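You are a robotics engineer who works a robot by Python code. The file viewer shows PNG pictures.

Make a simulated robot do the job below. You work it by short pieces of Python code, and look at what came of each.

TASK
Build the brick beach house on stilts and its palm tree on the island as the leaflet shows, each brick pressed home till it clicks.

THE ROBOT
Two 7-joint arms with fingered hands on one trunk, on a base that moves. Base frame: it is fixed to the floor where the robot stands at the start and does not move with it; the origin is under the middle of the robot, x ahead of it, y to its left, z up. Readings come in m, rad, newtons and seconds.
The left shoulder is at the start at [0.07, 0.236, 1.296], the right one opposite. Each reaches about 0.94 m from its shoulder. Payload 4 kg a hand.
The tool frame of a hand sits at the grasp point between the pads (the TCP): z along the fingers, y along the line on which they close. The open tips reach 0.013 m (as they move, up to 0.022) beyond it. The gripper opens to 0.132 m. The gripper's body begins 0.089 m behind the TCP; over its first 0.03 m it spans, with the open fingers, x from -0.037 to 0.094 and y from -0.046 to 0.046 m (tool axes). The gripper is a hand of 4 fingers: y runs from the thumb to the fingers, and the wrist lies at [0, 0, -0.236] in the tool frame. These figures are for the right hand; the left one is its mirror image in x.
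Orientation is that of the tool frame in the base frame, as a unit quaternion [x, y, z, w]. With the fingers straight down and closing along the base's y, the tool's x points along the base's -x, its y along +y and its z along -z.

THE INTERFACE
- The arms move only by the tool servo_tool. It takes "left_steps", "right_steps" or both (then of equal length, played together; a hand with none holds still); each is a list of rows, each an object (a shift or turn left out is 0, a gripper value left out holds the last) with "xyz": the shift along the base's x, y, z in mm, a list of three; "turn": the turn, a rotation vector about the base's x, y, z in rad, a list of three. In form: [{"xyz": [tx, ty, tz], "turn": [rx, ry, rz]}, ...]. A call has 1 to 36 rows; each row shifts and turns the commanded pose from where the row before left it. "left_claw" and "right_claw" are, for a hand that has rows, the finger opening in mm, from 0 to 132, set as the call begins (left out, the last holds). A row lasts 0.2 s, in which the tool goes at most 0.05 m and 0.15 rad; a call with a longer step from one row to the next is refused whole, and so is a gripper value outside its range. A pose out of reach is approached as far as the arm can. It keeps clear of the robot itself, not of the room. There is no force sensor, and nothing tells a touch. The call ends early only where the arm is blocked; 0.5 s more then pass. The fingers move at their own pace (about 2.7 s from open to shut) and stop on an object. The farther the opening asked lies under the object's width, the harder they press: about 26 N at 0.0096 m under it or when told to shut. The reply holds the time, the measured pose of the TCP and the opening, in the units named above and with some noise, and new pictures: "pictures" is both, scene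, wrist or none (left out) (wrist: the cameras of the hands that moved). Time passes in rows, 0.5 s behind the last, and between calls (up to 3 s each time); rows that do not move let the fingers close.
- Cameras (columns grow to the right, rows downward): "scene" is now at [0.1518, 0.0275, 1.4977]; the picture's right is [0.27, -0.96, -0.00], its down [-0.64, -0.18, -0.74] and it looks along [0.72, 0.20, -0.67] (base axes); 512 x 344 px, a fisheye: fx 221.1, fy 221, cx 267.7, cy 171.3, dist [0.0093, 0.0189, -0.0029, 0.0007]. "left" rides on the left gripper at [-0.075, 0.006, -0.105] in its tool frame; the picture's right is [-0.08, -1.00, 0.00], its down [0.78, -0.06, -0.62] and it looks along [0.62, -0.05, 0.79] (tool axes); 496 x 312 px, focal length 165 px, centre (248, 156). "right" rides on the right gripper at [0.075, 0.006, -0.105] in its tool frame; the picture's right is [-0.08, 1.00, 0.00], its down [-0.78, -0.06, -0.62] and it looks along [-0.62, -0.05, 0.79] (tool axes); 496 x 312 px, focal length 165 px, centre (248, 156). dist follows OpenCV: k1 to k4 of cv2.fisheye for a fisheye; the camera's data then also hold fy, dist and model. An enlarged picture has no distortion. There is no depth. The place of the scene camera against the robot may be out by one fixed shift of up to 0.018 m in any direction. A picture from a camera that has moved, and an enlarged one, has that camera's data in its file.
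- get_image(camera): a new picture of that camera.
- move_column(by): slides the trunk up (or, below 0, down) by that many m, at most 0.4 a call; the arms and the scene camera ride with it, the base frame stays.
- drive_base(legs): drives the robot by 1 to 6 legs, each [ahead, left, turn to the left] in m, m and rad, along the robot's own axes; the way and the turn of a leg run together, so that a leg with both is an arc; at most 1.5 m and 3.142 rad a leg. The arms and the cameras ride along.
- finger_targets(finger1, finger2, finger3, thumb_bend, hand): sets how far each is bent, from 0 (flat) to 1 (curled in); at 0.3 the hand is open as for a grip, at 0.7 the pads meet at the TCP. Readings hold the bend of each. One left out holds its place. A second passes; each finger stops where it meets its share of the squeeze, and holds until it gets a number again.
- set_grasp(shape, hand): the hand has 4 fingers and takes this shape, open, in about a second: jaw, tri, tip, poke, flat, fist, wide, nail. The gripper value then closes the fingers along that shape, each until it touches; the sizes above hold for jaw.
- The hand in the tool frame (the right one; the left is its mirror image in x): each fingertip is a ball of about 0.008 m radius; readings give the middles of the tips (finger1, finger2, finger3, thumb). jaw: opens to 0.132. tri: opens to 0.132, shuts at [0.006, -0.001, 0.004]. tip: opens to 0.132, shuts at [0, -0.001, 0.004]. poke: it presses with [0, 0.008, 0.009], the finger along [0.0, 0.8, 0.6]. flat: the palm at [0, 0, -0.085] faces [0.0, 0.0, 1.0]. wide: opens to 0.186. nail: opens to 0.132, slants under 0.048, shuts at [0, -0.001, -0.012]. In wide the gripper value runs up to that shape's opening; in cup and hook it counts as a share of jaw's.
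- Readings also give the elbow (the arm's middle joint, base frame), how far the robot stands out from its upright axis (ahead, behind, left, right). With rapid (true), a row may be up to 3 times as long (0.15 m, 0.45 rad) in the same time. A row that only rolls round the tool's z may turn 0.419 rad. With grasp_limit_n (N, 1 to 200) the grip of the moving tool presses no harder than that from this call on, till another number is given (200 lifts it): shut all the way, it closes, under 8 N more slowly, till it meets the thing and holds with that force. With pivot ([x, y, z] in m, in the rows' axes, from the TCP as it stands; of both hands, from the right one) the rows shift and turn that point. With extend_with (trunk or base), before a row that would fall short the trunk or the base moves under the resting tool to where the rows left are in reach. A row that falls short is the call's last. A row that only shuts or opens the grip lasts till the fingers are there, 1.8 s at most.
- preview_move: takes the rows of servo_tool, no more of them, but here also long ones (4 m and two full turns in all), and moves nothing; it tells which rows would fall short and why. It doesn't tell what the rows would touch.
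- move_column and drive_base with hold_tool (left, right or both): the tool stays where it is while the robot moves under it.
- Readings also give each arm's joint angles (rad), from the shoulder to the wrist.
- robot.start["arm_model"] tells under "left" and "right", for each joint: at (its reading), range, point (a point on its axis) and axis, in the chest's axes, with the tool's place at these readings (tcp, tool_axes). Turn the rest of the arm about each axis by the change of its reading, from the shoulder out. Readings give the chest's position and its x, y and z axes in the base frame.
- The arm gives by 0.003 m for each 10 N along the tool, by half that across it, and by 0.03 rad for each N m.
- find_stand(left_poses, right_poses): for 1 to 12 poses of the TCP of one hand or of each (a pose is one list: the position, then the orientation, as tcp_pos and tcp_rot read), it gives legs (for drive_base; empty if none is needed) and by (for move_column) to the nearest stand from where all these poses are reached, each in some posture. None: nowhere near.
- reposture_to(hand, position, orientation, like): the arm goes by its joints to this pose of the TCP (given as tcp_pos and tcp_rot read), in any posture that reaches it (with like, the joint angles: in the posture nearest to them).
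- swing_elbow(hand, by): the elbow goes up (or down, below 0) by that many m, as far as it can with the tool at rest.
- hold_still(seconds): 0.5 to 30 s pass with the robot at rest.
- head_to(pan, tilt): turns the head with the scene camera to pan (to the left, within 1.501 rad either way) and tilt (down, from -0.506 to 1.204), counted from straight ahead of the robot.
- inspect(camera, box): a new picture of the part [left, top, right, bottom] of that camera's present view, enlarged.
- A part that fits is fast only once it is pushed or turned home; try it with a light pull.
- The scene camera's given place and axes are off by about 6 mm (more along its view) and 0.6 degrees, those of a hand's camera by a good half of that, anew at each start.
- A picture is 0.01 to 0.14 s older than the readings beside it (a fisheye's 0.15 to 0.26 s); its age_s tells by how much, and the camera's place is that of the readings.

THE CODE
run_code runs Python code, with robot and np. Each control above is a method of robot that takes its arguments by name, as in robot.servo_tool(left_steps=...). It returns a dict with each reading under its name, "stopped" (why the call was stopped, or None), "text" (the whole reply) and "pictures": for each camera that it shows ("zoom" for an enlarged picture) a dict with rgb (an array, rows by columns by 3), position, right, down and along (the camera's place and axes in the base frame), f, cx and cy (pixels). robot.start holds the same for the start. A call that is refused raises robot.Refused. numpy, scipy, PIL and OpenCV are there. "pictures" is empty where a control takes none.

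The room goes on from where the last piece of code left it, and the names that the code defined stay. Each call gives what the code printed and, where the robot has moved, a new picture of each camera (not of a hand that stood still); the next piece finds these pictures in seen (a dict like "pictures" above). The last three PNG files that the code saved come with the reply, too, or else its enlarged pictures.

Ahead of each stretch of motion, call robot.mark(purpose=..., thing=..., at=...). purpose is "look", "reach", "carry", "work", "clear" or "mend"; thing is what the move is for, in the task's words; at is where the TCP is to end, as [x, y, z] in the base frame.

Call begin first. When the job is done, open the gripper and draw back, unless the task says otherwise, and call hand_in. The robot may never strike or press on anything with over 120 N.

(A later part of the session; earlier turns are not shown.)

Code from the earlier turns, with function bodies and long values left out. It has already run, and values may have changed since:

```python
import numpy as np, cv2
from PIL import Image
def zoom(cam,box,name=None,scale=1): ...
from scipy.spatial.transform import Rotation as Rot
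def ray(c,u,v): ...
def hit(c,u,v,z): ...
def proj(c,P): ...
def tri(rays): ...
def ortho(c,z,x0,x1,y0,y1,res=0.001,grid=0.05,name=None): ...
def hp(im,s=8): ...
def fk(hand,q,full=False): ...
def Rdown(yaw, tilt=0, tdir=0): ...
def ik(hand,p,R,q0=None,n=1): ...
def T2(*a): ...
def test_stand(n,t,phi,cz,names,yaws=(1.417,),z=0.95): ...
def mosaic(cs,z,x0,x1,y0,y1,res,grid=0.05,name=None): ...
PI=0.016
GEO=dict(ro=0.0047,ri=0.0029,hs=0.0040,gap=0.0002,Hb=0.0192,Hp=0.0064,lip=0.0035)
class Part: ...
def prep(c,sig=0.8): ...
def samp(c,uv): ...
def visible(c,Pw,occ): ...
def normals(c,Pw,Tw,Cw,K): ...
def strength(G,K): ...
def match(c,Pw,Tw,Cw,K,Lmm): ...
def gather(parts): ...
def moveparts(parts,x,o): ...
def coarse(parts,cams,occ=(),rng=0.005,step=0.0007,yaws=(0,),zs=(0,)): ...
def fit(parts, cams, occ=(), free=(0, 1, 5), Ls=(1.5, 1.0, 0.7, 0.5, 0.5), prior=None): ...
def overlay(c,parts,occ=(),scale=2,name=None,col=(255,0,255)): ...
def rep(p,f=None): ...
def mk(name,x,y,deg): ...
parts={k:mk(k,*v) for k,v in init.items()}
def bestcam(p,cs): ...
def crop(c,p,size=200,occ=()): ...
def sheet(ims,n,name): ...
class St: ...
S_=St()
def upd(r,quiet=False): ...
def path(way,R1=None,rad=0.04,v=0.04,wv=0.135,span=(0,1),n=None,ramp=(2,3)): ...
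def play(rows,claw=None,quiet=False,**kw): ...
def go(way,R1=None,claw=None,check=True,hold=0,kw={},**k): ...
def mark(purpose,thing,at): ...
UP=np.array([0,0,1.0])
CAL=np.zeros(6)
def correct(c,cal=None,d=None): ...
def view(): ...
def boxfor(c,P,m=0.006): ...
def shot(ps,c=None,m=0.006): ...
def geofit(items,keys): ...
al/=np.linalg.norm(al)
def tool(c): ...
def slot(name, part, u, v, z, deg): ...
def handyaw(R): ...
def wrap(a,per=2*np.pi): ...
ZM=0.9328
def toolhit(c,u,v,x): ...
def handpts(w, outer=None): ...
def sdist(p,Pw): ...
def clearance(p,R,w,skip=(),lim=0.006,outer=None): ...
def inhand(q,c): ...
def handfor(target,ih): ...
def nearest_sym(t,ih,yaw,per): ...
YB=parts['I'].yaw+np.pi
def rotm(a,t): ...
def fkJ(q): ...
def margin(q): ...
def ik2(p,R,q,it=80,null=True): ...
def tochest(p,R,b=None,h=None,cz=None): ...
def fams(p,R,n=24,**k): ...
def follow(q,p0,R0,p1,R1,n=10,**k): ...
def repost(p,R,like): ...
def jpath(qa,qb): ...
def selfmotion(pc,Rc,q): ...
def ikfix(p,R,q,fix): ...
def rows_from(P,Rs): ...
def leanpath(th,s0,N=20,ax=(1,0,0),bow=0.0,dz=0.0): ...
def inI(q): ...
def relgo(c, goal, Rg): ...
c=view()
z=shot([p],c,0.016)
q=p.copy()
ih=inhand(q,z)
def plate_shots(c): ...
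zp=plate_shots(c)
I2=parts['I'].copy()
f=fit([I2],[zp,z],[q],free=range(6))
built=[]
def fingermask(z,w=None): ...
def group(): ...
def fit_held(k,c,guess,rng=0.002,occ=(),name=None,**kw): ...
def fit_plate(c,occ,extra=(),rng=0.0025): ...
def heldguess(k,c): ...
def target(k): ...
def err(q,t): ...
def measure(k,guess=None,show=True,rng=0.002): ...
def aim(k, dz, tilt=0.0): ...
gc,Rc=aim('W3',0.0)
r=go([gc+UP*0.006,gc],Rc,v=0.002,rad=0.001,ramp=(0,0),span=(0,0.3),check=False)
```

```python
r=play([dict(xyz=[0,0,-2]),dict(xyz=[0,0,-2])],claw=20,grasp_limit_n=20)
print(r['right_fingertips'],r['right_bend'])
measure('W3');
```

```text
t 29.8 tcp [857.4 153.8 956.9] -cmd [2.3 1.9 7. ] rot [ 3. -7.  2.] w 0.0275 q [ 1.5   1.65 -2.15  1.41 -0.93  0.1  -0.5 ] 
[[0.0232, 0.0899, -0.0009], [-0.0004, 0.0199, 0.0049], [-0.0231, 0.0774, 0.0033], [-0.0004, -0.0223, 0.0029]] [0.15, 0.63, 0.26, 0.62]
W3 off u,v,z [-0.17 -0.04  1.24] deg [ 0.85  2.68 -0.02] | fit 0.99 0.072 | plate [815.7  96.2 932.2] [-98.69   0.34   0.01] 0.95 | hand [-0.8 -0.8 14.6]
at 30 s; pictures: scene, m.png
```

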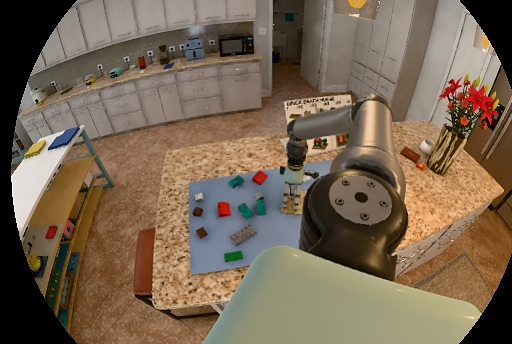

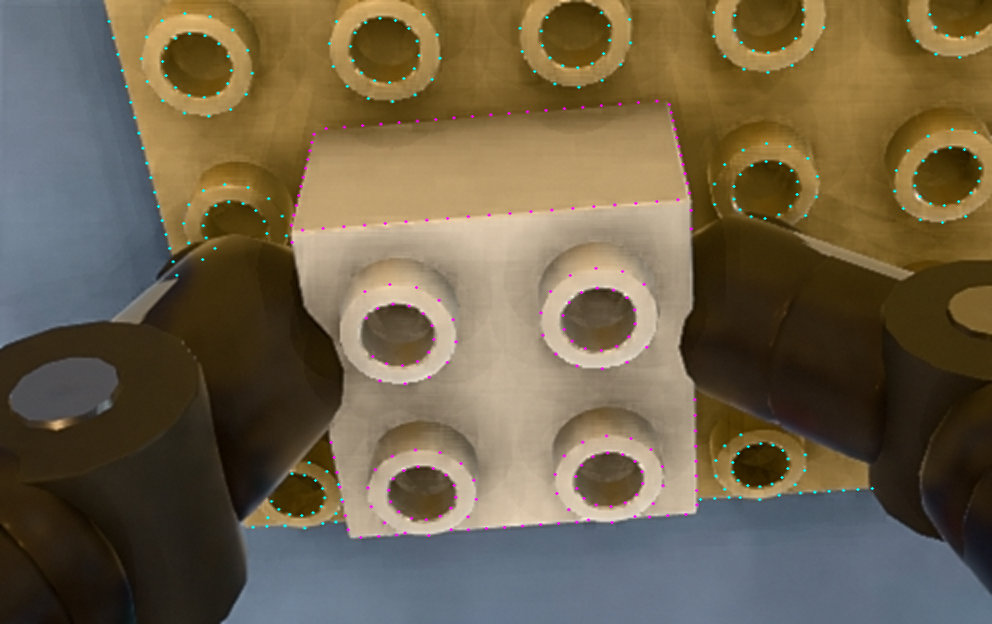

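```python
t=target('W3');tp,tR=tool(S_.c);BIAS=np.array([2.0,2.0,1.5])*1e-3
mark('work','white stilt brick',t.p+UP*0.034)
r=play([dict(xyz=[0,0,4]),dict(xyz=[0,0,3]),dict(xyz=[0,0,3]),dict(xyz=[0,0,10]),dict(xyz=[0,0,12])],claw=40)
print(r['right_fingertips'],r['right_bend'])
measure('W3',parts['W3']);
```

```text
t 31.2 tcp [856.7 153.9 982.6] -cmd [1.6 2.  0.7] rot [ 3. -4.  2.] w 0.0406 q [ 1.53  1.71 -2.05  1.46 -1.05  0.06 -0.53] 
[[0.0228, 0.0989, -0.008], [0.0003, 0.028, 0.0053], [-0.0233, 0.0984, -0.0088], [-0.0004, -0.0291, 0.0032]] [0.05, 0.58, 0.06, 0.58]
W3 off u,v,z [-0.05 -0.06  1.31] deg [ 0.78  2.52 -0.01] | fit 0.99 0.071 | plate [816.9  97.  932. ] [-98.88   0.27   0.07] 0.97 | hand [-1.4 -2.2 42.3]
at 31 s; pictures: scene, right, m.png
```

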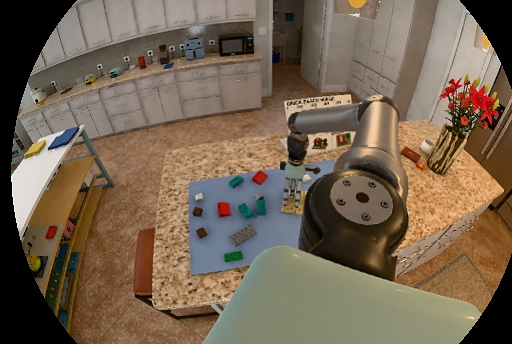

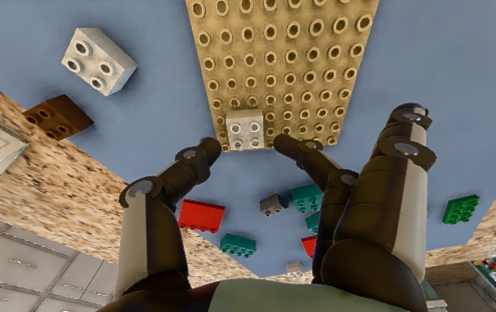

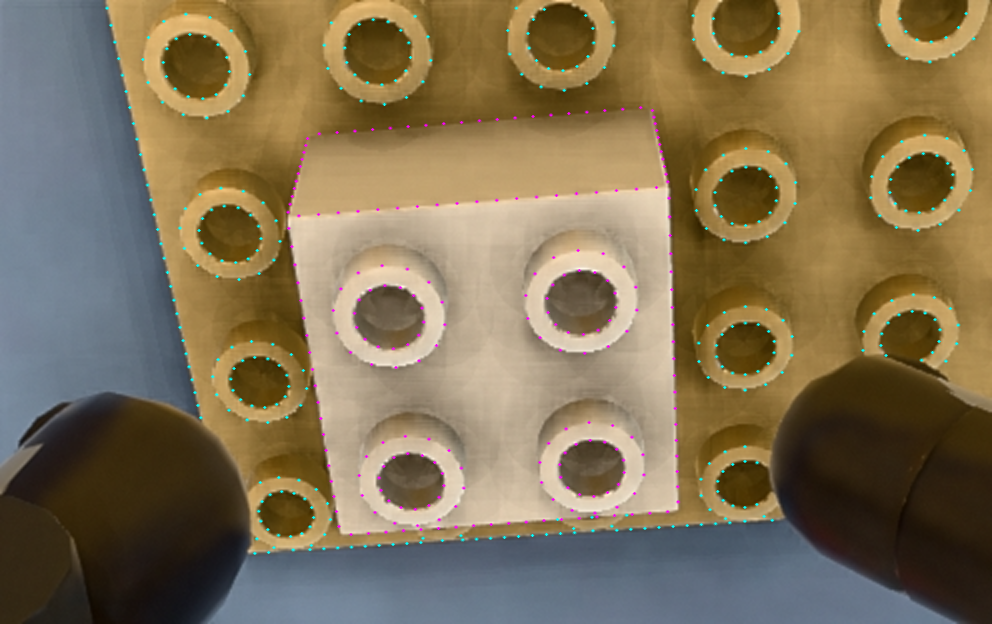

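```python
c=view();zf=correct(zoom('right',[190,115,310,190]))
def drawtips(z,name,off=(0,0,0),rad=0.008):
    im=cv2.resize(z['rgb'],None,fx=2,fy=2,interpolation=cv2.INTER_CUBIC);im=(255*(im/255.)**0.6).astype(np.uint8);tp,tR=tool(z)
    for i in (1,3):
        p_=tp+tR.apply(np.array(S_.last['right_fingertips'][i])+off);d=p_-z['position'];d/=np.linalg.norm(d);a=np.cross(d,[0,0.3,1]);a/=np.linalg.norm(a);b=np.cross(d,a);an=np.linspace(0,6.28,40)[:,None]
        for u in proj(z,p_+rad*(a*np.cos(an)+b*np.sin(an)))*2: cv2.circle(im,(int(u[0]),int(u[1])),1,(0,255,255),-1)
    Image.fromarray(im).save(name)
drawtips(zf,'l1.png')
```

```text
at 31 s; pictures: l1.png
```

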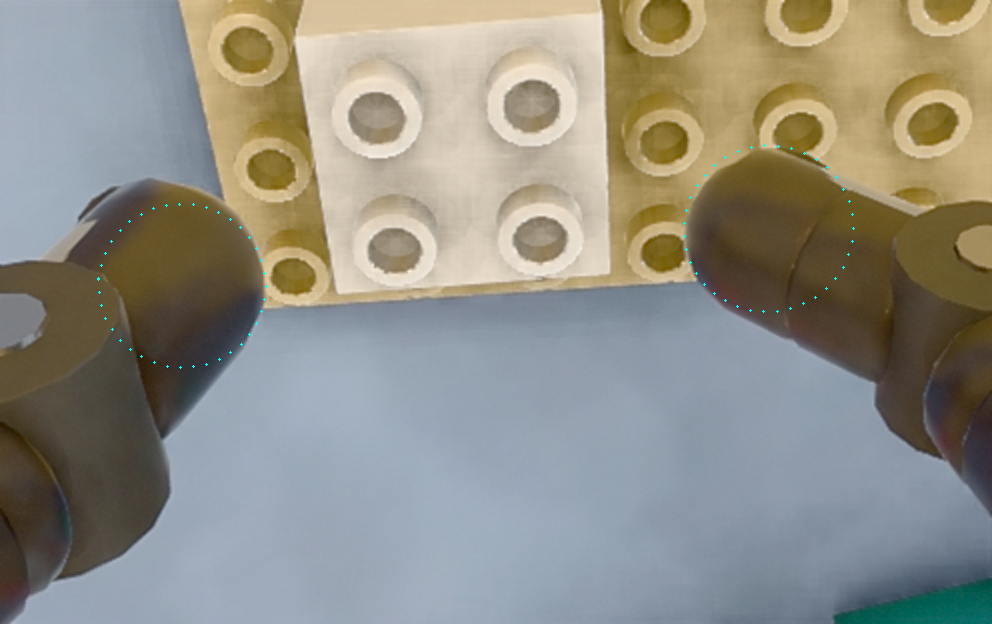

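```python
zf2=correct(zoom('right',[325,90,450,169]))
def drawtips(z,name,off=(0,0,0),rad=0.008,idx=(0,1,2,3),ft=None,col=(0,255,255),im=None):
    if im is None: im=cv2.resize(z['rgb'],None,fx=2,fy=2,interpolation=cv2.INTER_CUBIC);im=(255*(im/255.)**0.6).astype(np.uint8)
    tp,tR=tool(z)
    for i in idx:
        p_=tp+tR.apply(np.array((ft or S_.last['right_fingertips'])[i])+off);d=p_-z['position'];d/=np.linalg.norm(d);a=np.cross(d,[0,0.3,1]);a/=np.linalg.norm(a);b=np.cross(d,a);an=np.linspace(0,6.28,60)[:,None]
        for u in proj(z,p_+rad*(a*np.cos(an)+b*np.sin(an)))*2: cv2.circle(im,(int(u[0]),int(u[1])),1,col,-1)
    Image.fromarray(im).save(name);return im
im=drawtips(zf2,'l1.png',idx=(0,2));drawtips(zf2,'l1.png',off=-al*0.003,idx=(0,2),col=(255,0,255),im=im);
```

```text
at 31 s; pictures: l1.png
```

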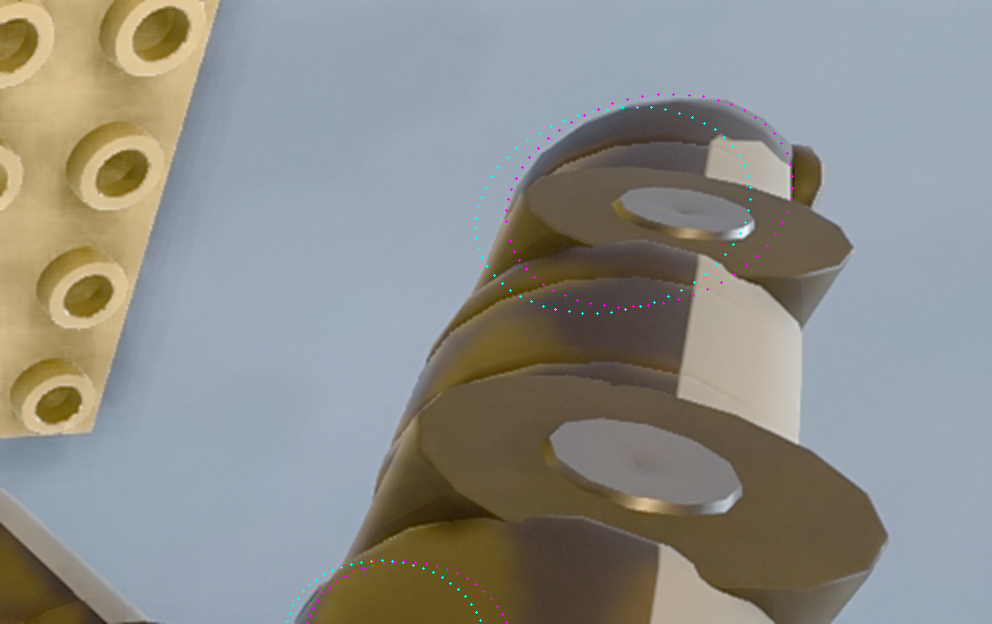

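```python
CAL[:]=[0,0.0003,0.003,0.0047,0,0]
for k,p in parts.items(): p.p[2]-=0.0024
ZM-=0.0024
for k in ('I','W3'): parts[k].p+=Rdown(YB).apply(al*[1,1,0])*0.003
parts['I'].R=Rot.from_euler('z',parts['I'].yaw)
measure('W3',parts['W3'],show=False)
def pressgoal(k,du=0,dv=0):
    t=target(k);I=parts['I'];tp,tR=tool(S_.c)
    return S_.p+(t.p+I.R.apply([du,dv,t.H+GEO['hs']+0.0123])+tR.apply([0,0.001,0])-tp)
gc=pressgoal('W3');print(gc-S_.p)
mark('work','white stilt brick',gc)
d=(gc-S_.p)*1e3
rows=[dict(xyz=[d[0]/3,d[1]/3,0])]*3+[dict(xyz=[0,0,d[2]/2])]*2+[dict(xyz=[0,0,-3.5])]*3+[dict(xyz=[0,0,0])]
r=play(rows,claw=2,grasp_limit_n=200);print(r['right_fingertips'],r['right_bend'])
measure('W3',parts['W3']);
```

```text
W3 off u,v,z [-0.1  -0.03  1.27] deg [ 0.84  2.53 -0.06] | fit 0.99 0.07 | plate [817.2  98.3 929.7] [-98.88  -0.01   0.04] 0.97 | hand [-2.8 -2.4 44.9]
[ 0.0019  0.0024 -0.0105]
t 33.5 tcp [858.  155.9 967.8] -cmd [1.  1.6 6.9] rot [ 4. -6.  2.] w 0.0065 q [ 1.5   1.66 -2.09  1.42 -0.98  0.09 -0.51] 
[[0.0231, 0.1018, -0.0122], [0.0004, 0.0133, 0.0052], [-0.0231, 0.0993, -0.01], [0.0007, -0.0137, 0.0053]] [0.01, 0.67, 0.02, 0.69]
W3 off u,v,z [-0.09 -0.03  0.15] deg [0.2  0.44 0.  ] | fit 0.93 0.091 | plate [818.1  97.8 929.8] [-99.08  -0.05  -0.02] 0.98 | hand [ 0.9 -1.  31.9]
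at 33 s; pictures: scene, right, m.png
```

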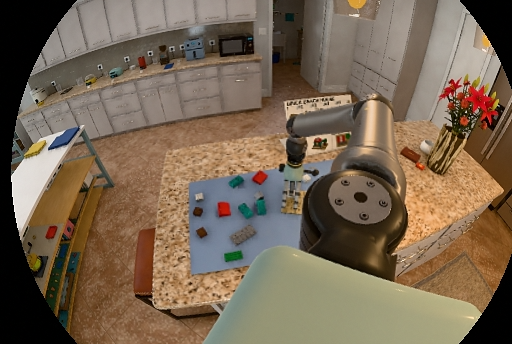

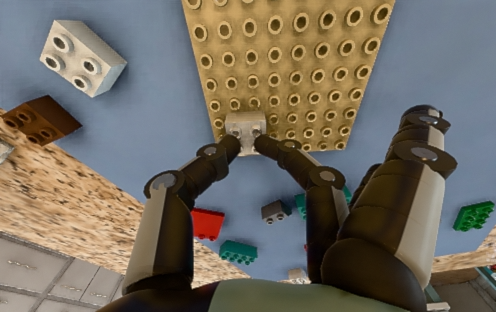

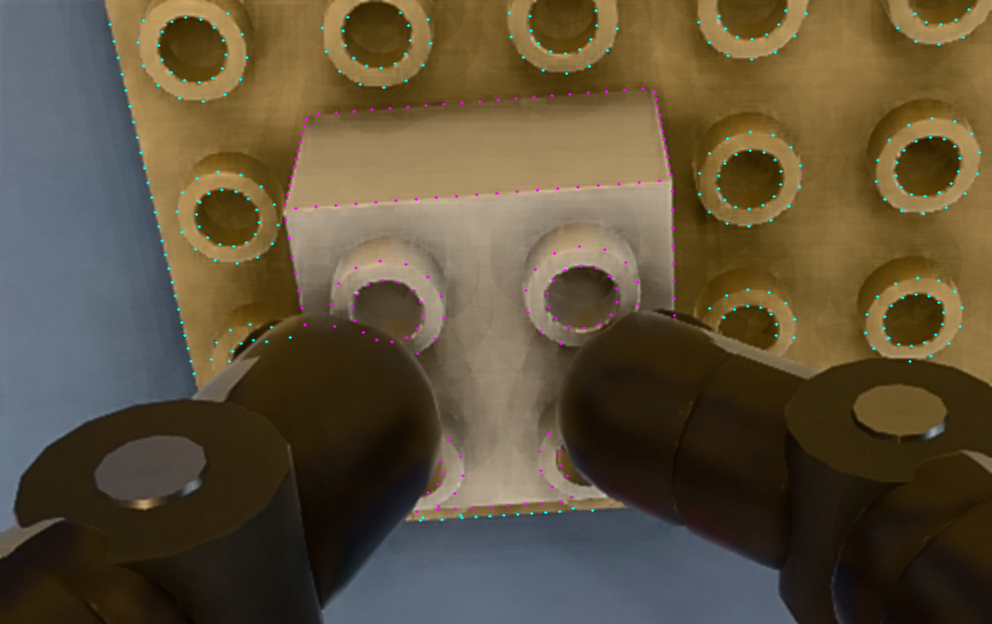

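```python
r=play([dict(xyz=[0,0,-2.5]),dict(xyz=[0,0,-2.5])]);print(r['right_fingertips'],r['right_bend'])
measure('W3',parts['W3'],show=False)
mark('clear','white stilt brick',S_.p+UP*0.035)
r=play([dict(xyz=[0,0,8]),dict(xyz=[0,0,14]),dict(xyz=[0,0,12])],claw=46)
measure('W3',parts['W3']);
```

```text
t 34.4 tcp [857.5 157.1 968. ] -cmd [ 0.5  2.8 12.1] rot [ 4. -9.  5.] w 0.0092 q [ 1.49  1.66 -2.09  1.41 -0.97  0.09 -0.51] 
[[0.0227, 0.0892, -0.0012], [-0.0003, 0.0127, 0.0042], [-0.0232, 0.0866, -0.0006], [0.0008, -0.0138, 0.0046]] [0.15, 0.68, 0.17, 0.68]
W3 off u,v,z [-0.08 -0.06  0.05] deg [ 0.12  0.34 -0.02] | fit 0.92 0.085 | plate [818.2  97.7 930. ] [-99.09  -0.09  -0.03] 0.98 | hand [ 0.8 -0.8 31.3]
t 35.6 tcp [860.3 155.7 992.7] -cmd [3.3 1.4 2.8] rot [-0. -4.  2.] w 0.0471 q [ 1.51  1.71 -2.    1.45 -1.08  0.06 -0.54] 
W3 off u,v,z [-0.03 -2.92  0.02] deg [ 0.34  0.09 -0.06] | fit 0.4 0.111 | plate [821.1  97.3 929.8] [-99.77   0.     0.01] 0.97 | hand [ 1.1  0.4 56. ]
at 36 s; pictures: scene, right, m.png
```

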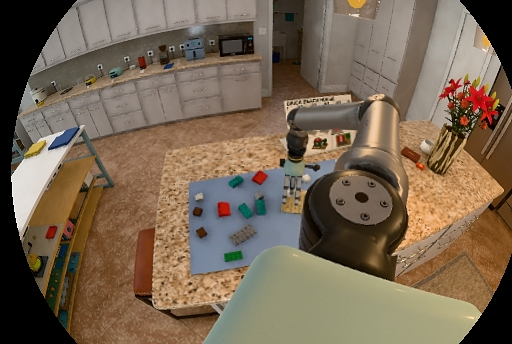

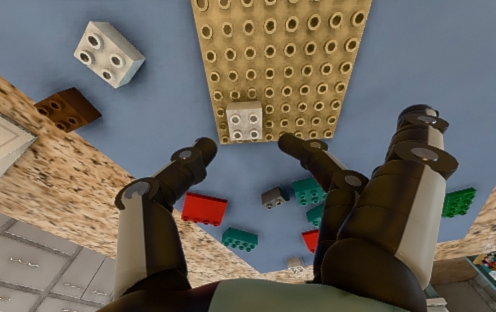

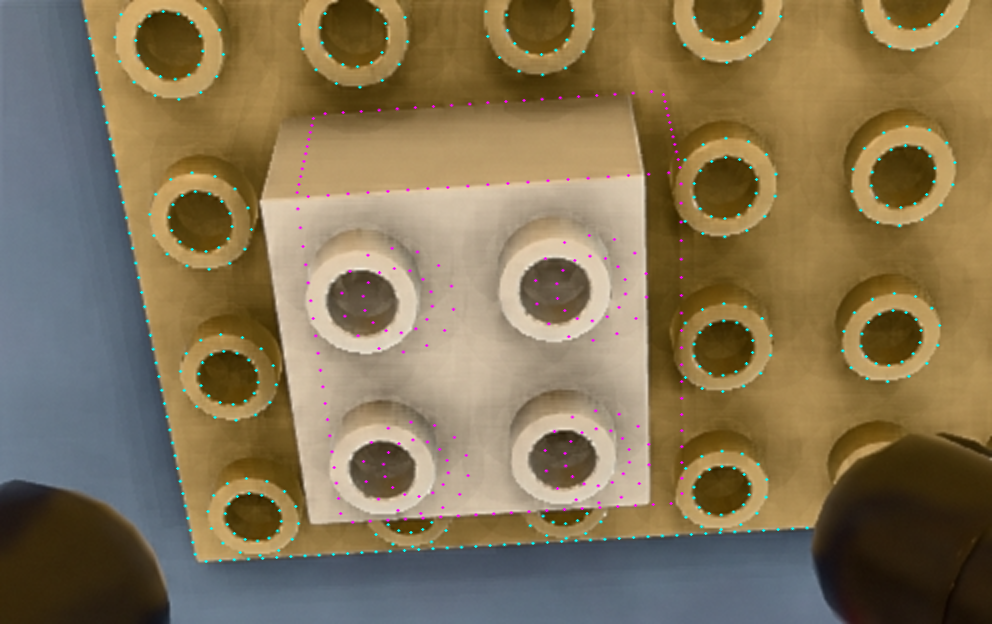

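```python
def measure(k,guess=None,show=True,rng=0.002):
    # guess None: the part is held as last measured; 'on': it sits on the plate as last measured; 'seat': at its seat
    c=view();I=parts['I']
    if guess is None: g=heldguess(k,c)
    elif guess=='seat': g=target(k)
    else: g=parts[k].copy()
    rel=(I.R.inv().apply(g.p-I.p),I.R.inv()*g.R)
    fp,zp=fit_plate(c,[g],rng=0.004)
    if guess is not None: g.p=I.w(rel[0]);g.R=I.R*rel[1]
    q,f,z=fit_held(k,c,g,rng,occ=group());parts[k].p=q.p;parts[k].R=q.R;S_.ih=inhand(q,c);S_.c=c
    e=err(q,target(k))
    print('%s off u,v,z'%k,np.round(e[0],2),'deg',np.round(e[1],2),'| fit',f['inl'],f['rms'],'| plate',np.round(I.p*1e3,1),np.round(np.degrees(I.R.as_euler('ZYX')),2),fp['inl'],'| hand',np.round(S_.ih[0]*1e3,1))
    im=overlay(z,[q],group());Pw=gather(group())[0];v=visible(z,Pw,group()+[q])
    for u in proj(z,Pw[v])*2-0.5: cv2.circle(im,(int(u[0]*16),int(u[1]*16)),14,(0,255,255),-1,cv2.LINE_AA,4)
    S_.im=im
    if show: Image.fromarray(cv2.resize(im,None,fx=0.75,fy=0.75,interpolation=cv2.INTER_AREA)).save('m.png')
    S_.z=z;S_.zp=zp;S_.f=f;S_.fp=fp;return e
measure('W3','seat')
SLOTS={}
def commit(k):
    t=target(k);parts[k].p=t.p;parts[k].R=t.R;built.append(k);SLOTS[k]=S_.slot
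def survey(ks,c=None,rng=0.006,show=None):
    c=c or view();ims=[]
    for k in ks:
        p=parts[k];p0=p.p.copy();p.p[2]=ZM;z=fingermask(shot([p],c,0.008));occ=[o for n_,o in parts.items() if n_!=k and np.linalg.norm(o.p-p.p)<0.15]
        coarse([p],[z],occ,rng=rng,step=0.0008,yaws=np.radians([-3,0,3]));f=fit([p],[z],occ,free=(0,1,2,5),prior=[.005,.005,.001,1,1,.1]);rep(p,f);ims.append(crop(z,p,240,occ))
    if show: sheet(ims,min(4,len(ims)),show)
    return c
survey(['W2','B1','S','R1','T1'],show='l1.png');
```

```text
W3 off u,v,z [-0.   -0.03  0.08] deg [ 0.1   0.11 -0.03] | fit 1.0 0.063 | plate [821.1  97.3 929.7] [-99.77   0.04   0.02] 0.98 | hand [ 1.1 -2.5 56. ]
W2 [956.24  77.16 929.71] ypr deg [25.82  0.    0.  ] {'n': 253, 'inl': np.float64(0.98), 'rms': 0.073, 'sd': array([0.25, 0.05, 0.33, 3.6 ])}
B1 [1030.03  106.75  929.4 ] ypr deg [7.08 0.   0.  ] {'n': 219, 'inl': np.float64(0.93), 'rms': 0.104, 'sd': array([0.54, 0.07, 0.42, 4.44])}
S [851.24 295.34 929.81] ypr deg [114.77   0.     0.  ] {'n': 172, 'inl': np.float64(0.93), 'rms': 0.131, 'sd': array([0.13, 0.86, 0.62, 9.22])}
R1 [966.5  292.32 929.59] ypr deg [-121.9    0.     0. ] {'n': 313, 'inl': np.float64(0.63), 'rms': 0.135, 'sd': array([0.29, 0.45, 0.3 , 4.44])}
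T1 [937.38 401.85 929.46] ypr deg [-43.02   0.     0.  ] {'n': 400, 'inl': np.float64(0.9), 'rms': 0.117, 'sd': array([0.21, 0.64, 0.3 , 3.74])}
at 36 s; pictures: m.png, l1.png
```

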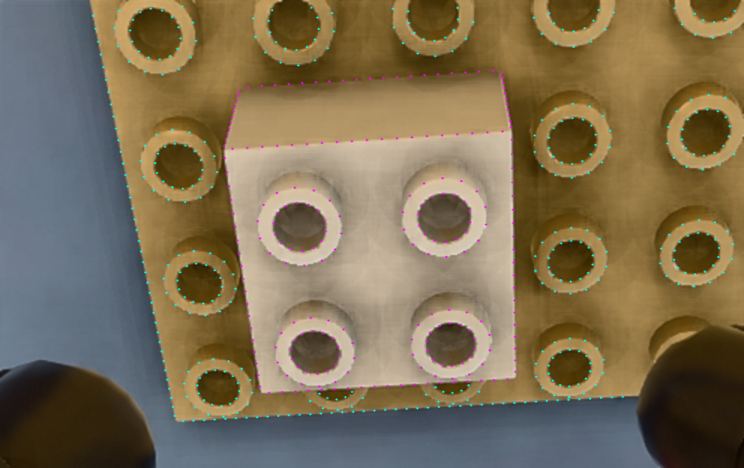

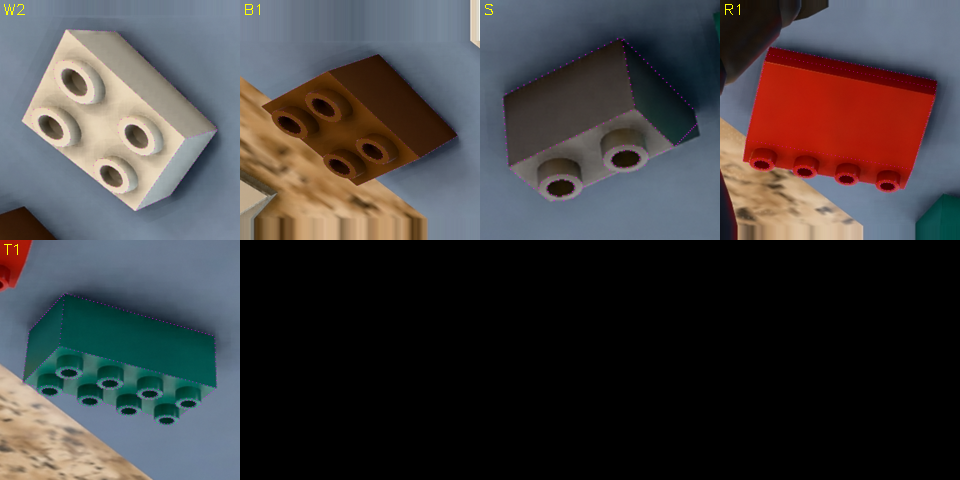

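```python
commit('W3');ZM=0.9297;GEO['lip']=0.0064
for k,p in parts.items():
    if k not in built and k!='I': p.p[2]=ZM
def bias(): return np.array(S_.last['right_tcp_pos'])-S_.p
def sweep(rows,w,held=None,skip=(),lim=0.008,last=0):
    p,R=S_.p+S_.b,S_.R;out={}
    if held: q=parts[held];a,b=q.nx*PI/2,q.ny*PI/2;loc=np.array([[x,y,0] for x in np.linspace(-a,a,2*q.nx+1) for y in np.linspace(-b,b,2*q.ny+1)])
    for i,r_ in enumerate(rows[:len(rows)-last]):
        p=p+np.array(r_.get('xyz',[0,0,0]))*1e-3;R=Rot.from_rotvec(r_.get('turn',[0,0,0]))*R
        cl=clearance(p,R,w,list(skip)+([held] if held else []),lim)
        if held:
            Pw=p+R.apply(S_.ih[0]+S_.ih[1].apply(loc))
            for n_,o in parts.items():
                if n_!=held and n_ not in skip and np.linalg.norm(o.p-p)<0.25:
                    d=sdist(o,Pw).min()
                    if d<lim: cl['held/'+n_]=round(float(d)*1e3,1)
        for k,v in cl.items():
            if k not in out or v<out[k][0]: out[k]=(v,i)
    return out
def run(rows,claw=None,**kw):
    t=robot.preview_move(right_steps=rows[:36])['text']
    if not t.startswith('every row is in reach'): print(t.split('\n')[0]);raise RuntimeError('reach')
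    return play(rows,claw,**kw)
def turnto(R1,yaw_abs=None):
    # rotation vector to R1, the long way round if yaw_abs says so
    if yaw_abs is None: return R1
    rv=(R1*S_.R.inv()).as_rotvec();want=yaw_abs-S_.yaw
    if abs(want)>2.8: rv=rv/np.linalg.norm(rv)*np.sign(rv[2])*want if abs(abs(want)-np.pi)>0.0 else rv
    return rv
NAMES=dict(W='white stilt brick',S='grey step slope',D='grey deck plate',Y='yellow window',T='teal wall brick',R='red roof slope',P='white ridge plate',B='brown trunk brick',G='green palm leaf plate')
def grasp_pose(k,yaw,zg,off=(0,0)):
    p=parts[k];y=yaw+wrap(p.yaw-yaw,np.pi/2);Rg=Rdown(y)
    return p.p+Rot.from_euler('z',p.yaw).apply([off[0],off[1],zg])+Rg.apply([0,0.001,0]),Rg
def approach(k,yaw,zg,claw,off=(0,0),zt=None,hov=0.028,dry=False,rad=0.04,lift=None):
    g,Rg=grasp_pose(k,np.radians(yaw),zg,off);S_.g=(k,np.radians(yaw),zg,off,claw);S_.b=bias()
    zt=max(zt or 0,ZM+0.075,S_.p[2]+(lift if lift is not None else 0.0));gc=g-S_.b*0.6
    way=([np.r_[S_.p[:2],zt]] if zt>S_.p[2]+0.005 else [])+[np.r_[gc[:2],max(zt,gc[2]+hov+0.01)],gc+UP*hov]
    rows=path(way,Rg,span=(0.08,0.88),rad=rad)
    sw=sweep(rows,claw*1e-3);print('yaw',round(np.degrees(handyaw(Rg)),1),'rows',len(rows),'at grasp',clearance(g,Rg,claw*1e-3,[k],outer=0),'way',sw)
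    if dry: print(robot.preview_move(right_steps=rows[:36])['text'].split('\n')[0]);return
    if any(v[0]<2 for v in sw.values()): raise RuntimeError('tight')
    mark('reach',NAMES[k[0]],g);run(rows,claw,grasp_limit_n=200)
    S_.c=survey([k],show='l1.png')
def grab(width,claw_down=None,under=10.5,limit=200):
    k,yaw,zg,off,claw=S_.g;g,Rg=grasp_pose(k,yaw,zg,off);gc,Rc=relgo(S_.c,g,Rg);cd=claw_down or claw
    print('fix',np.round((gc-S_.p)*1e3,1),clearance(g,Rg,cd*1e-3,[k],outer=0),clearance(g,Rg,width*1e-3,[k]))
    play(path([np.r_[gc[:2],gc[2]+0.6*(S_.p[2]-gc[2])],gc],Rc,v=0.012,span=(0,0.5),rad=0.006,ramp=(1,1)),cd,quiet=True)
    r=play([dict(xyz=[0,0,0])],claw=max(0,width-under),grasp_limit_n=limit);print(r['right_fingertips'],r['right_bend'])
    c=view();q,f,z=fit_held(k,c,parts[k],0.003,occ=[o for n_,o in parts.items() if n_!=k and np.linalg.norm(o.p-g)<0.12]);parts[k].p=q.p;parts[k].R=q.R;S_.ih=inhand(q,c);S_.c=c
    print('held',np.round(S_.ih[0]*1e3,1),np.round(np.degrees((Rdown(0)*S_.ih[1]).as_euler('ZYX')),1),f['inl'],f['rms']);overlay(z,[q],scale=1,name='g.png')
def carry(k,u,v,z,deg,per=180,yaw=None,zt=None,hov=0.0085,w=None,dry=False,rad=0.04):
    yaw=parts['I'].yaw+np.pi if yaw is None else np.radians(yaw)
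    ih=(S_.ih[0],Rot.from_euler('z',np.degrees(0))*S_.ih[1]);e=(Rdown(0)*S_.ih[1]).as_euler('ZYX');ih=(S_.ih[0],Rdown(0).inv()*Rot.from_euler('z',e[0]))
    deg=min([deg+per*j for j in range(int(360/per))],key=lambda d:abs(wrap(handyaw(handfor(slot(k,parts[k],u,v,z,d),ih)[1])-yaw)))
    S_.slot=(u,v,z,deg);hp,hR=handfor(target(k),ih);S_.b=bias();gc=hp-np.array([0.0015,0.0015,0.0015])
    zt=max(zt or 0,ZM+0.075,gc[2]+0.035)
    rows=path([np.r_[S_.p[:2],zt],np.r_[gc[:2],zt],gc+UP*hov],hR,span=(0.12,0.85),rad=rad)+[dict(xyz=[0,0,0])]
    w=w or S_.last['right_grip_width']
    sw=sweep(rows,w,k,last=3);print('yaw',round(np.degrees(handyaw(hR)),1),'rows',len(rows),'at seat',clearance(hp,hR,w,[k]),'way',sw)
    if dry: print(robot.preview_move(right_steps=rows[:36])['text'].split('\n')[0]);return
    if any(v[0]<2 for v in sw.values()): raise RuntimeError('tight')
    mark('carry',NAMES[k[0]],hp);run(rows)
    return measure(k)
for y in (25,115): approach('W2',y,0.0165,48,dry=True)
```

```text
yaw 25.8 rows 11 at grasp {'f1/W3': 2.6} way {}
every row is in reach
yaw -244.2 rows 8 at grasp {} way {}
every row is in reach
at 36 s; pictures: scene
```

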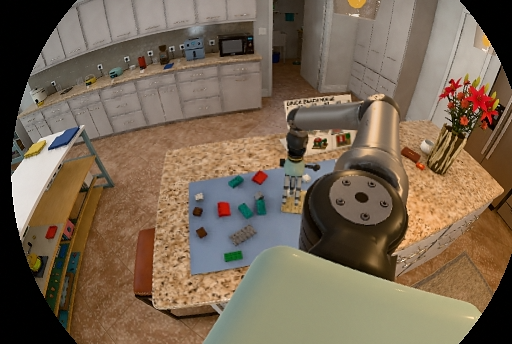

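```python
approach('W2',115,0.0165,48)
grab(31.6,46)
```

```text
yaw -244.2 rows 8 at grasp {} way {}
t 37.6 tcp [955.4  77.6 972.1] -cmd [ 2.   1.7 -0.4] rot [4. 2. 0.] w 0.048 q [ 1.26  1.5  -2.05  0.84 -0.91  0.48 -1.38] 
W2 [954.18  77.37 929.65] ypr deg [25.82  0.    0.  ] {'n': 226, 'inl': np.float64(1.0), 'rms': 0.076, 'sd': array([0.09, 0.19, 0.35, 4.57])}
fix [  0.2   0.6 -25.8] {} {'f3/I': 2.1}
t 40.3 tcp [955.3  76.5 948.2] -cmd [1.7 0.  1.5] rot [-1. -2.  0.] w 0.0288 q [ 1.16  1.45 -2.06  0.82 -0.79  0.51 -1.3 ] 
[[0.0227, 0.0913, -0.0029], [0.0003, 0.0211, 0.0043], [-0.0232, 0.0915, -0.002], [0.0001, -0.0214, 0.0028]] [0.12, 0.63, 0.13, 0.62]
held [-0.7 -0.4 16.7] [-90.1  -0.5   0.1] 0.99 0.08
at 40 s; pictures: scene, right, l1.png, g.png
```

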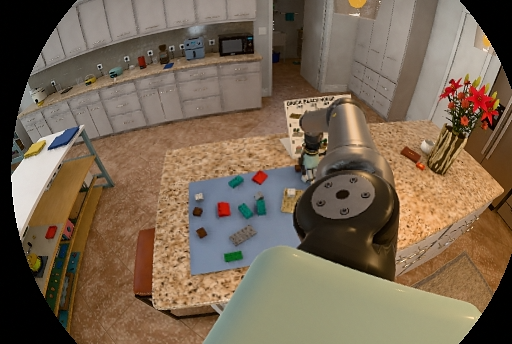

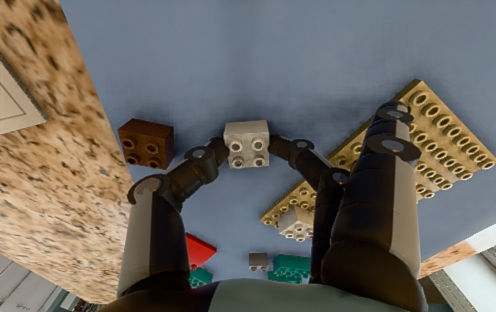

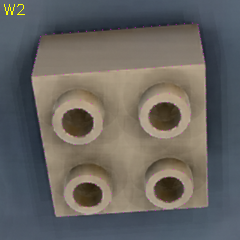

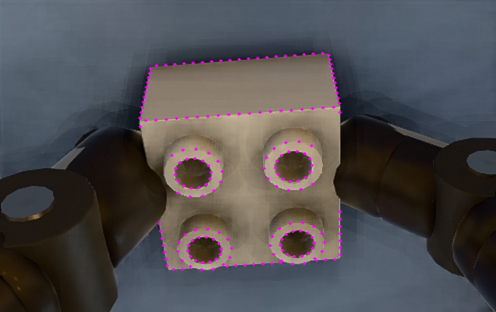

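```python
carry('W2',6,6,GEO['Hp'],0,per=90);
```

```text
yaw 80.3 rows 10 at seat {'f2/I': 1.3, 'th/I': 0.9} way {}
t 42.9 tcp [850.8  91.6 965. ] -cmd [0.1 1.9 5.1] rot [-2.  2.  3.] w 0.0287 q [ 1.46  1.78 -2.1   1.43 -0.94  0.1  -0.61] 
W2 off u,v,z [-0.51 -0.84 10.62] deg [ 0.87 -0.01  0.28] | fit 0.98 0.076 | plate [818.9  97.6 929.9] [-99.78   0.04  -0.03] 0.87 | hand [-0.7 -0.5 16.9]
at 43 s; pictures: scene, right, m.png
```

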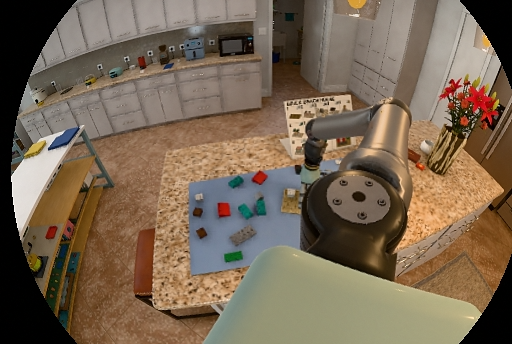

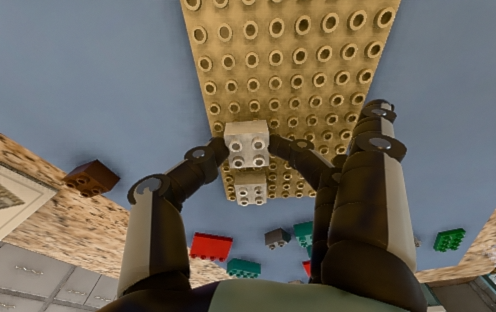

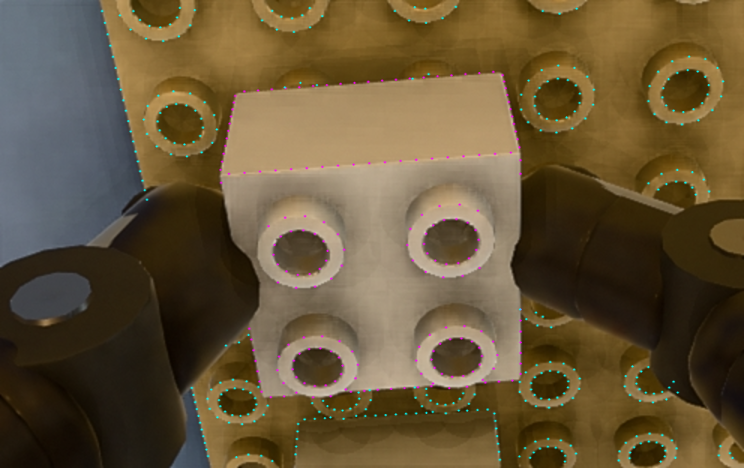

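```python
def lower(k,dz=0.0015,tilt=0.0):
    gc,Rc=aim(k,dz,tilt);mark('work',NAMES[k[0]],gc+bias())
    h=S_.p[2]-gc[2]
    play(path([gc+UP*max(0.004,0.6*h),gc] if h>0.005 else [gc],Rc,v=0.003,rad=0.002,ramp=(0,0),span=(0,0.4)))
    return measure(k,show=False)
def push(k,mm,guess=None,step=3.0,show=False,**kw):
    n=int(np.ceil(mm/step));r=play([dict(xyz=[0,0,-mm/n])]*n,**kw);print(r['right_fingertips'],r['right_bend']);return measure(k,guess,show=show)
e=lower('W2')
if e[0][2]<3.8 and np.abs(e[0][:2]).max()<0.5: e=push('W2',10,show=True)
```

```text
t 43.8 tcp [853.8  92.4 955.5] -cmd [2.4 3.3 4.7] rot [-2.  2. -1.] w 0.029 q [ 1.45  1.76 -2.13  1.4  -0.9   0.13 -0.6 ] 
W2 off u,v,z [-0.15  1.28  4.13] deg [-0.41  0.29 -0.2 ] | fit 0.99 0.074 | plate [820.8  98.  931.5] [-99.72   0.04   0.02] 0.84 | hand [-0.7 -0.2 15.9]
at 44 s; pictures: scene, right, 189_zoom.png, 190_zoom.png
```

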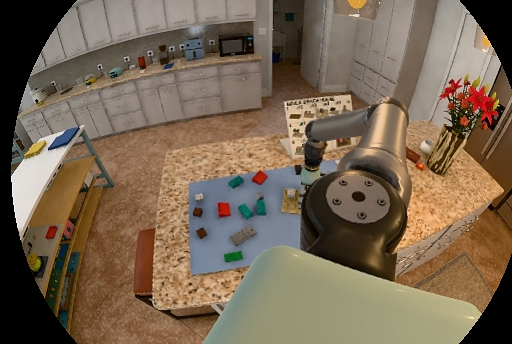

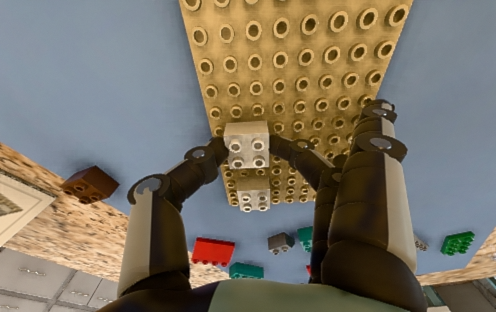

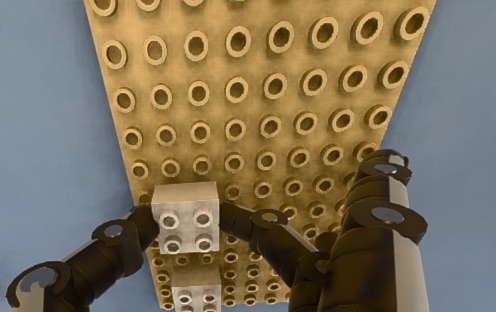

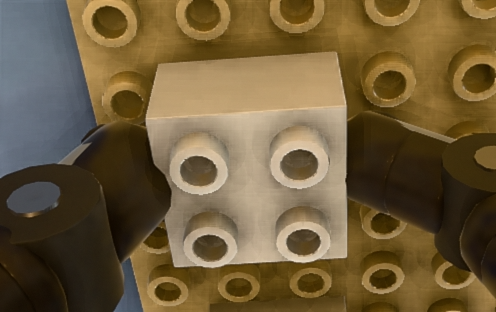

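```python
measure('W2',show=False)
gc,Rc=aim('W2',0.0075);print((gc-S_.p)*1e3)
r=play(path([S_.p+UP*0.003,gc],Rc,v=0.003,rad=0.001,ramp=(0,0)))
for i in range(3):
    measure('W2',show=False);print(np.round((tool(S_.c)[0]-S_.p)*1e3,1),S_.c['age_s'])
upd(robot.hold_still(seconds=0.7));measure('W2');
```

```text
W2 off u,v,z [-0.18  1.27  4.08] deg [-0.44  0.32 -0.16] | fit 1.0 0.079 | plate [820.8  98.  931.5] [-99.71   0.04   0.03] 0.85 | hand [-0.8 -0.2 16. ]
[-1.2805  0.0363  3.4197]
t 44.5 tcp [851.9  90.3 956.4] -cmd [1.8 1.2 2.2] rot [-3.  3. -4.] w 0.0289 q [ 1.45  1.76 -2.13  1.42 -0.91  0.12 -0.6 ] 
W2 off u,v,z [-0.35  0.87  4.15] deg [ 0.1   0.32 -0.24] | fit 0.98 0.061 | plate [819.7  97.3 930.8] [-99.74   0.04   0.05] 0.84 | hand [-0.8 -0.4 16.6]
[1.5 2.2 3.7] 0.039
W2 off u,v,z [-0.3   0.85  4.22] deg [ 0.2   0.28 -0.25] | fit 0.99 0.067 | plate [819.7  97.3 930.7] [-99.74   0.03   0.05] 0.85 | hand [-0.8 -0.4 16.5]
[1.5 2.2 3.7] 0.039
W2 off u,v,z [-0.32  0.85  4.21] deg [ 0.19  0.3  -0.24] | fit 0.98 0.065 | plate [819.7  97.3 930.7] [-99.75   0.02   0.05] 0.85 | hand [-0.8 -0.4 16.6]
[1.5 2.2 3.7] 0.039
t 45.2 tcp [850.9  90.4 958.5] -cmd [0.8 1.3 4.3] rot [-3.  1. -1.] w 0.0286 q [ 1.45  1.77 -2.13  1.42 -0.91  0.12 -0.6 ] 
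W2 off u,v,z [-0.03 -0.06  3.68] deg [ 0.57 -0.15 -0.06] | fit 0.98 0.079 | plate [820.4  97.3 930.9] [-99.79  -0.07   0.05] 0.86 | hand [-0.6 -0.4 16.6]
at 45 s; pictures: scene, m.png
```

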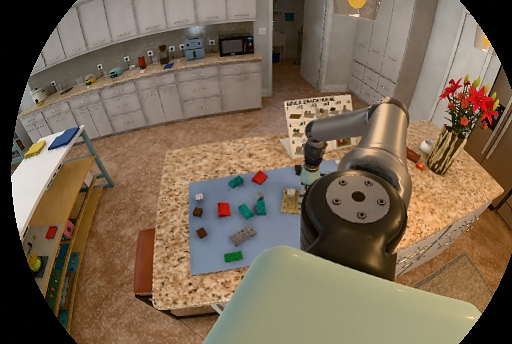

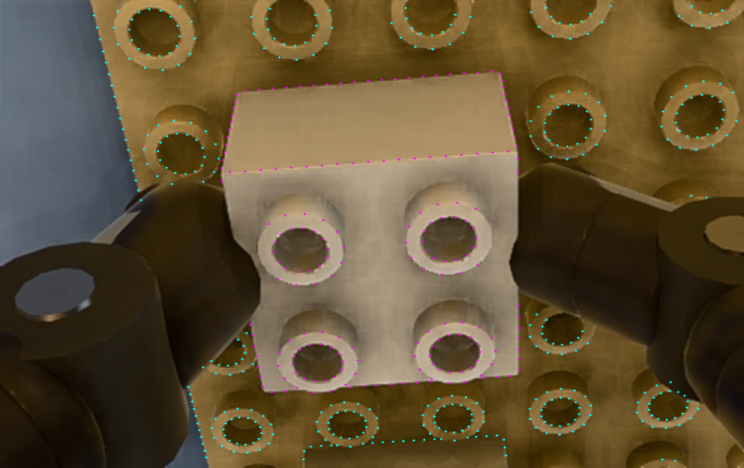

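```python
e=push('W2',14,show=True)
```

```text
t 46.6 tcp [852.3  90.4 952.3] -cmd [ 2.2  1.3 12.1] rot [ -3. -12.  -6.] w 0.03 q [ 1.44  1.75 -2.15  1.41 -0.87  0.12 -0.58] 
[[0.0226, 0.0861, -0.0001], [0.0003, 0.0211, 0.0043], [-0.0224, 0.0775, 0.0041], [0.0, -0.0221, 0.0018]] [0.16, 0.63, 0.26, 0.61]
W2 off u,v,z [-0.11  0.01  0.21] deg [ 0.9   0.31 -0.12] | fit 0.98 0.078 | plate [819.1  97.9 930.8] [-99.65   0.01  -0.04] 0.85 | hand [-0.7 -0.1 15.3]
at 47 s; pictures: scene, right, left, m.png
```

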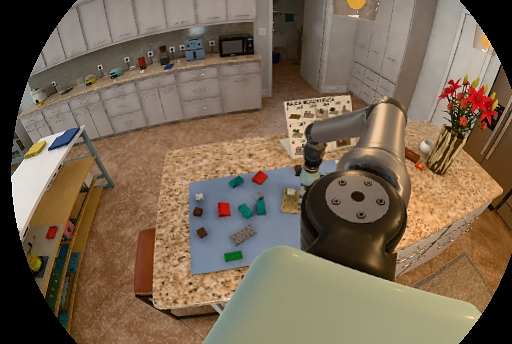

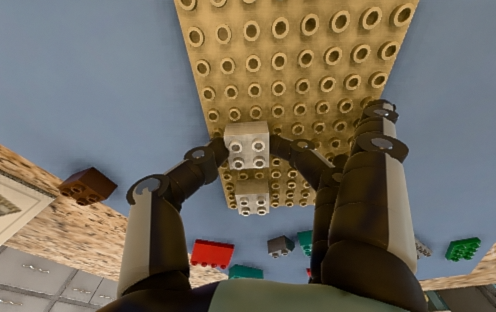

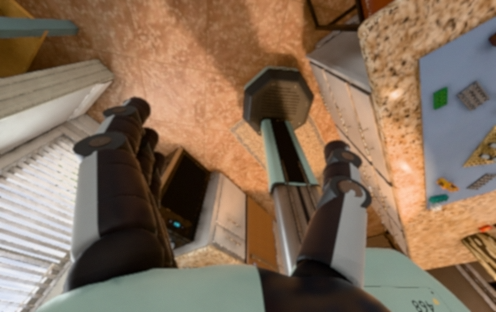

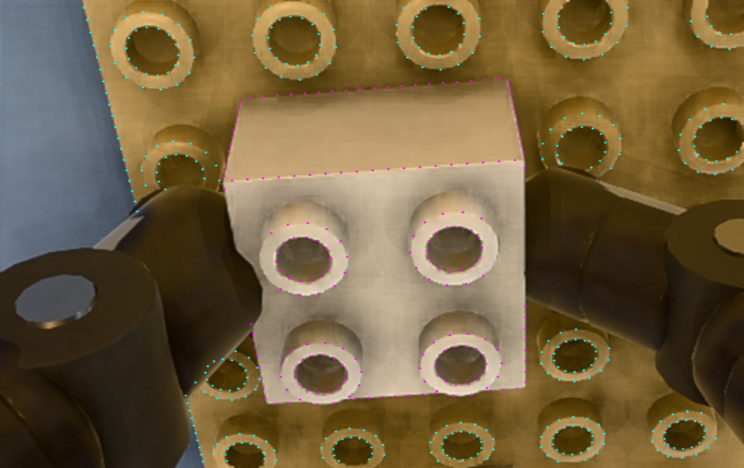

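```python
e=push('W2',4,step=2)
def release(k,claw,unload,rise=0.03,show=True):
    mark('clear',NAMES[k[0]],S_.p+bias()+UP*rise)
    play([dict(xyz=[0,0,-0.0+unload/2])]*2,quiet=True)
    r=play([dict(xyz=[0,0,0]),dict(xyz=[0,0,1.5]),dict(xyz=[0,0,rise*1e3*0.25]),dict(xyz=[0,0,rise*1e3*0.45]),dict(xyz=[0,0,rise*1e3*0.3-1.5])],claw=claw,grasp_limit_n=200)
    return measure(k,'on',show=show)
e=release('W2',42,13,0.028)
```

```text
t 47.5 tcp [852.1  90.5 951.9] -cmd [ 2.   1.4 15.7] rot [ -4. -18.  -6.] w 0.0308 q [ 1.44  1.75 -2.15  1.41 -0.86  0.12 -0.58] 
[[0.0226, 0.0868, 0.0003], [0.0003, 0.0211, 0.0043], [-0.0224, 0.0775, 0.0041], [0.0, -0.0221, 0.0018]] [0.16, 0.63, 0.26, 0.61]
W2 off u,v,z [-0.09  0.01  0.22] deg [ 0.8   0.28 -0.16] | fit 0.96 0.075 | plate [820.3  98.7 930.2] [-99.75   0.08   0.01] 0.85 | hand [-0.6 -0.2 14.9]
t 50.8 tcp [852.2  89.  978.1] -cmd [ 2.1 -0.1  0.9] rot [-3.  1. -2.] w 0.0425 q [ 1.44  1.81 -2.03  1.45 -0.99  0.1  -0.62] 
W2 off u,v,z [ 0.   -0.08  0.28] deg [ 0.68  0.19 -0.09] | fit 0.99 0.065 | plate [821.   99.4 929.8] [-99.77   0.02   0.08] 0.88 | hand [-1.7  0.2 41.5]
at 51 s; pictures: scene, right, left, m.png
```

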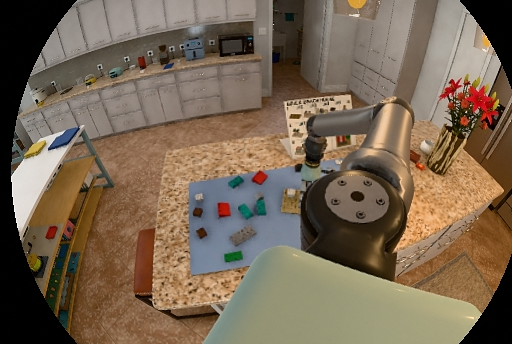

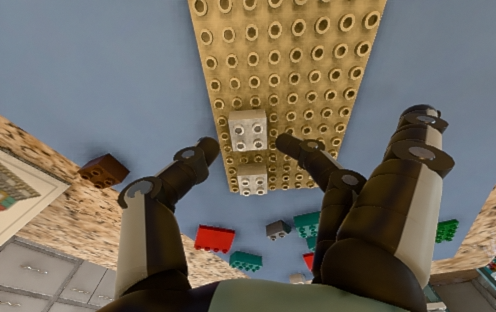

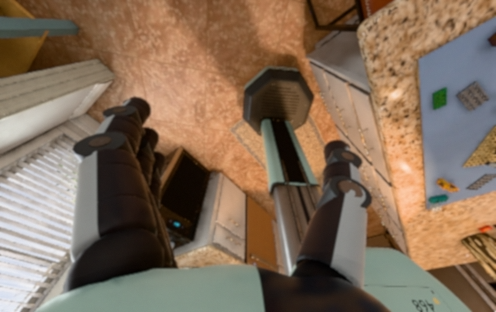

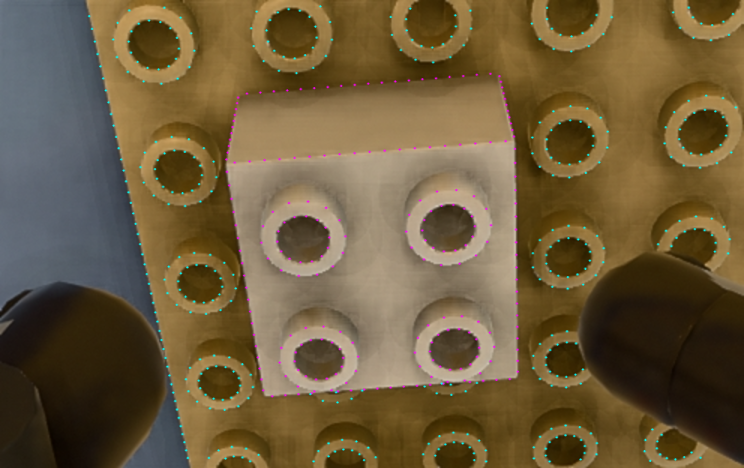

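```python
def toppress(k,opening=2,depth=14,du=0,dv=0,htop=None,show=True,wait=None):
    t=target(k);I=parts['I'];tp,tR=tool(S_.c)
    goal=t.p+I.R.apply([du,dv,(t.H if htop is None else htop)+0.0135])+tR.apply([0,0.001,0]);d=(goal-tp)*1e3
    mark('work',NAMES[k[0]],goal)
    n=wait or max(2,int(np.ceil(abs(S_.last['right_grip_width']*1e3-opening)/49/0.2))-1);m=int(np.ceil(depth/4))
    dz=-d[2];pre=max(0,dz-8)
    rows=[dict(xyz=[d[0]/n,d[1]/n,-pre/n*0.5])]*n+[dict(xyz=[0,0,-(dz-pre*0.5)/3])]*3+[dict(xyz=[0,0,-depth/m])]*m+[dict(xyz=[0,0,0])]
    r=play(rows,claw=opening,grasp_limit_n=200);print(r['right_fingertips'],r['right_bend']);S_.depth=depth
    return measure(k,'on',show=show)
def unload(k,extra=6):
    mark('clear',NAMES[k[0]],S_.p+UP*(S_.depth+extra)*1e-3);play([dict(xyz=[0,0,(S_.depth+extra)/2])]*2,quiet=True)
e=toppress('W2')
```

```text
t 55.1 tcp [853.3  91.5 971. ] -cmd [ 4.1  0.6 16.9] rot [ -4. -18. -11.] w 0.0 q [ 1.42  1.78 -2.06  1.43 -0.93  0.1  -0.59] 
[[0.0223, 0.0777, 0.0039], [0.0004, 0.0057, 0.005], [-0.0228, 0.082, 0.0018], [0.0001, -0.0056, 0.0004]] [0.26, 0.71, 0.22, 0.72]
W2 off u,v,z [-0.17 -0.08  0.29] deg [-0.08  0.78  0.03] | fit 0.96 0.071 | plate [821.   98.6 930.4] [-99.69   0.01   0.02] 0.81 | hand [ 0.5  1.  33.8]
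at 55 s; pictures: scene, right, left, m.png
```

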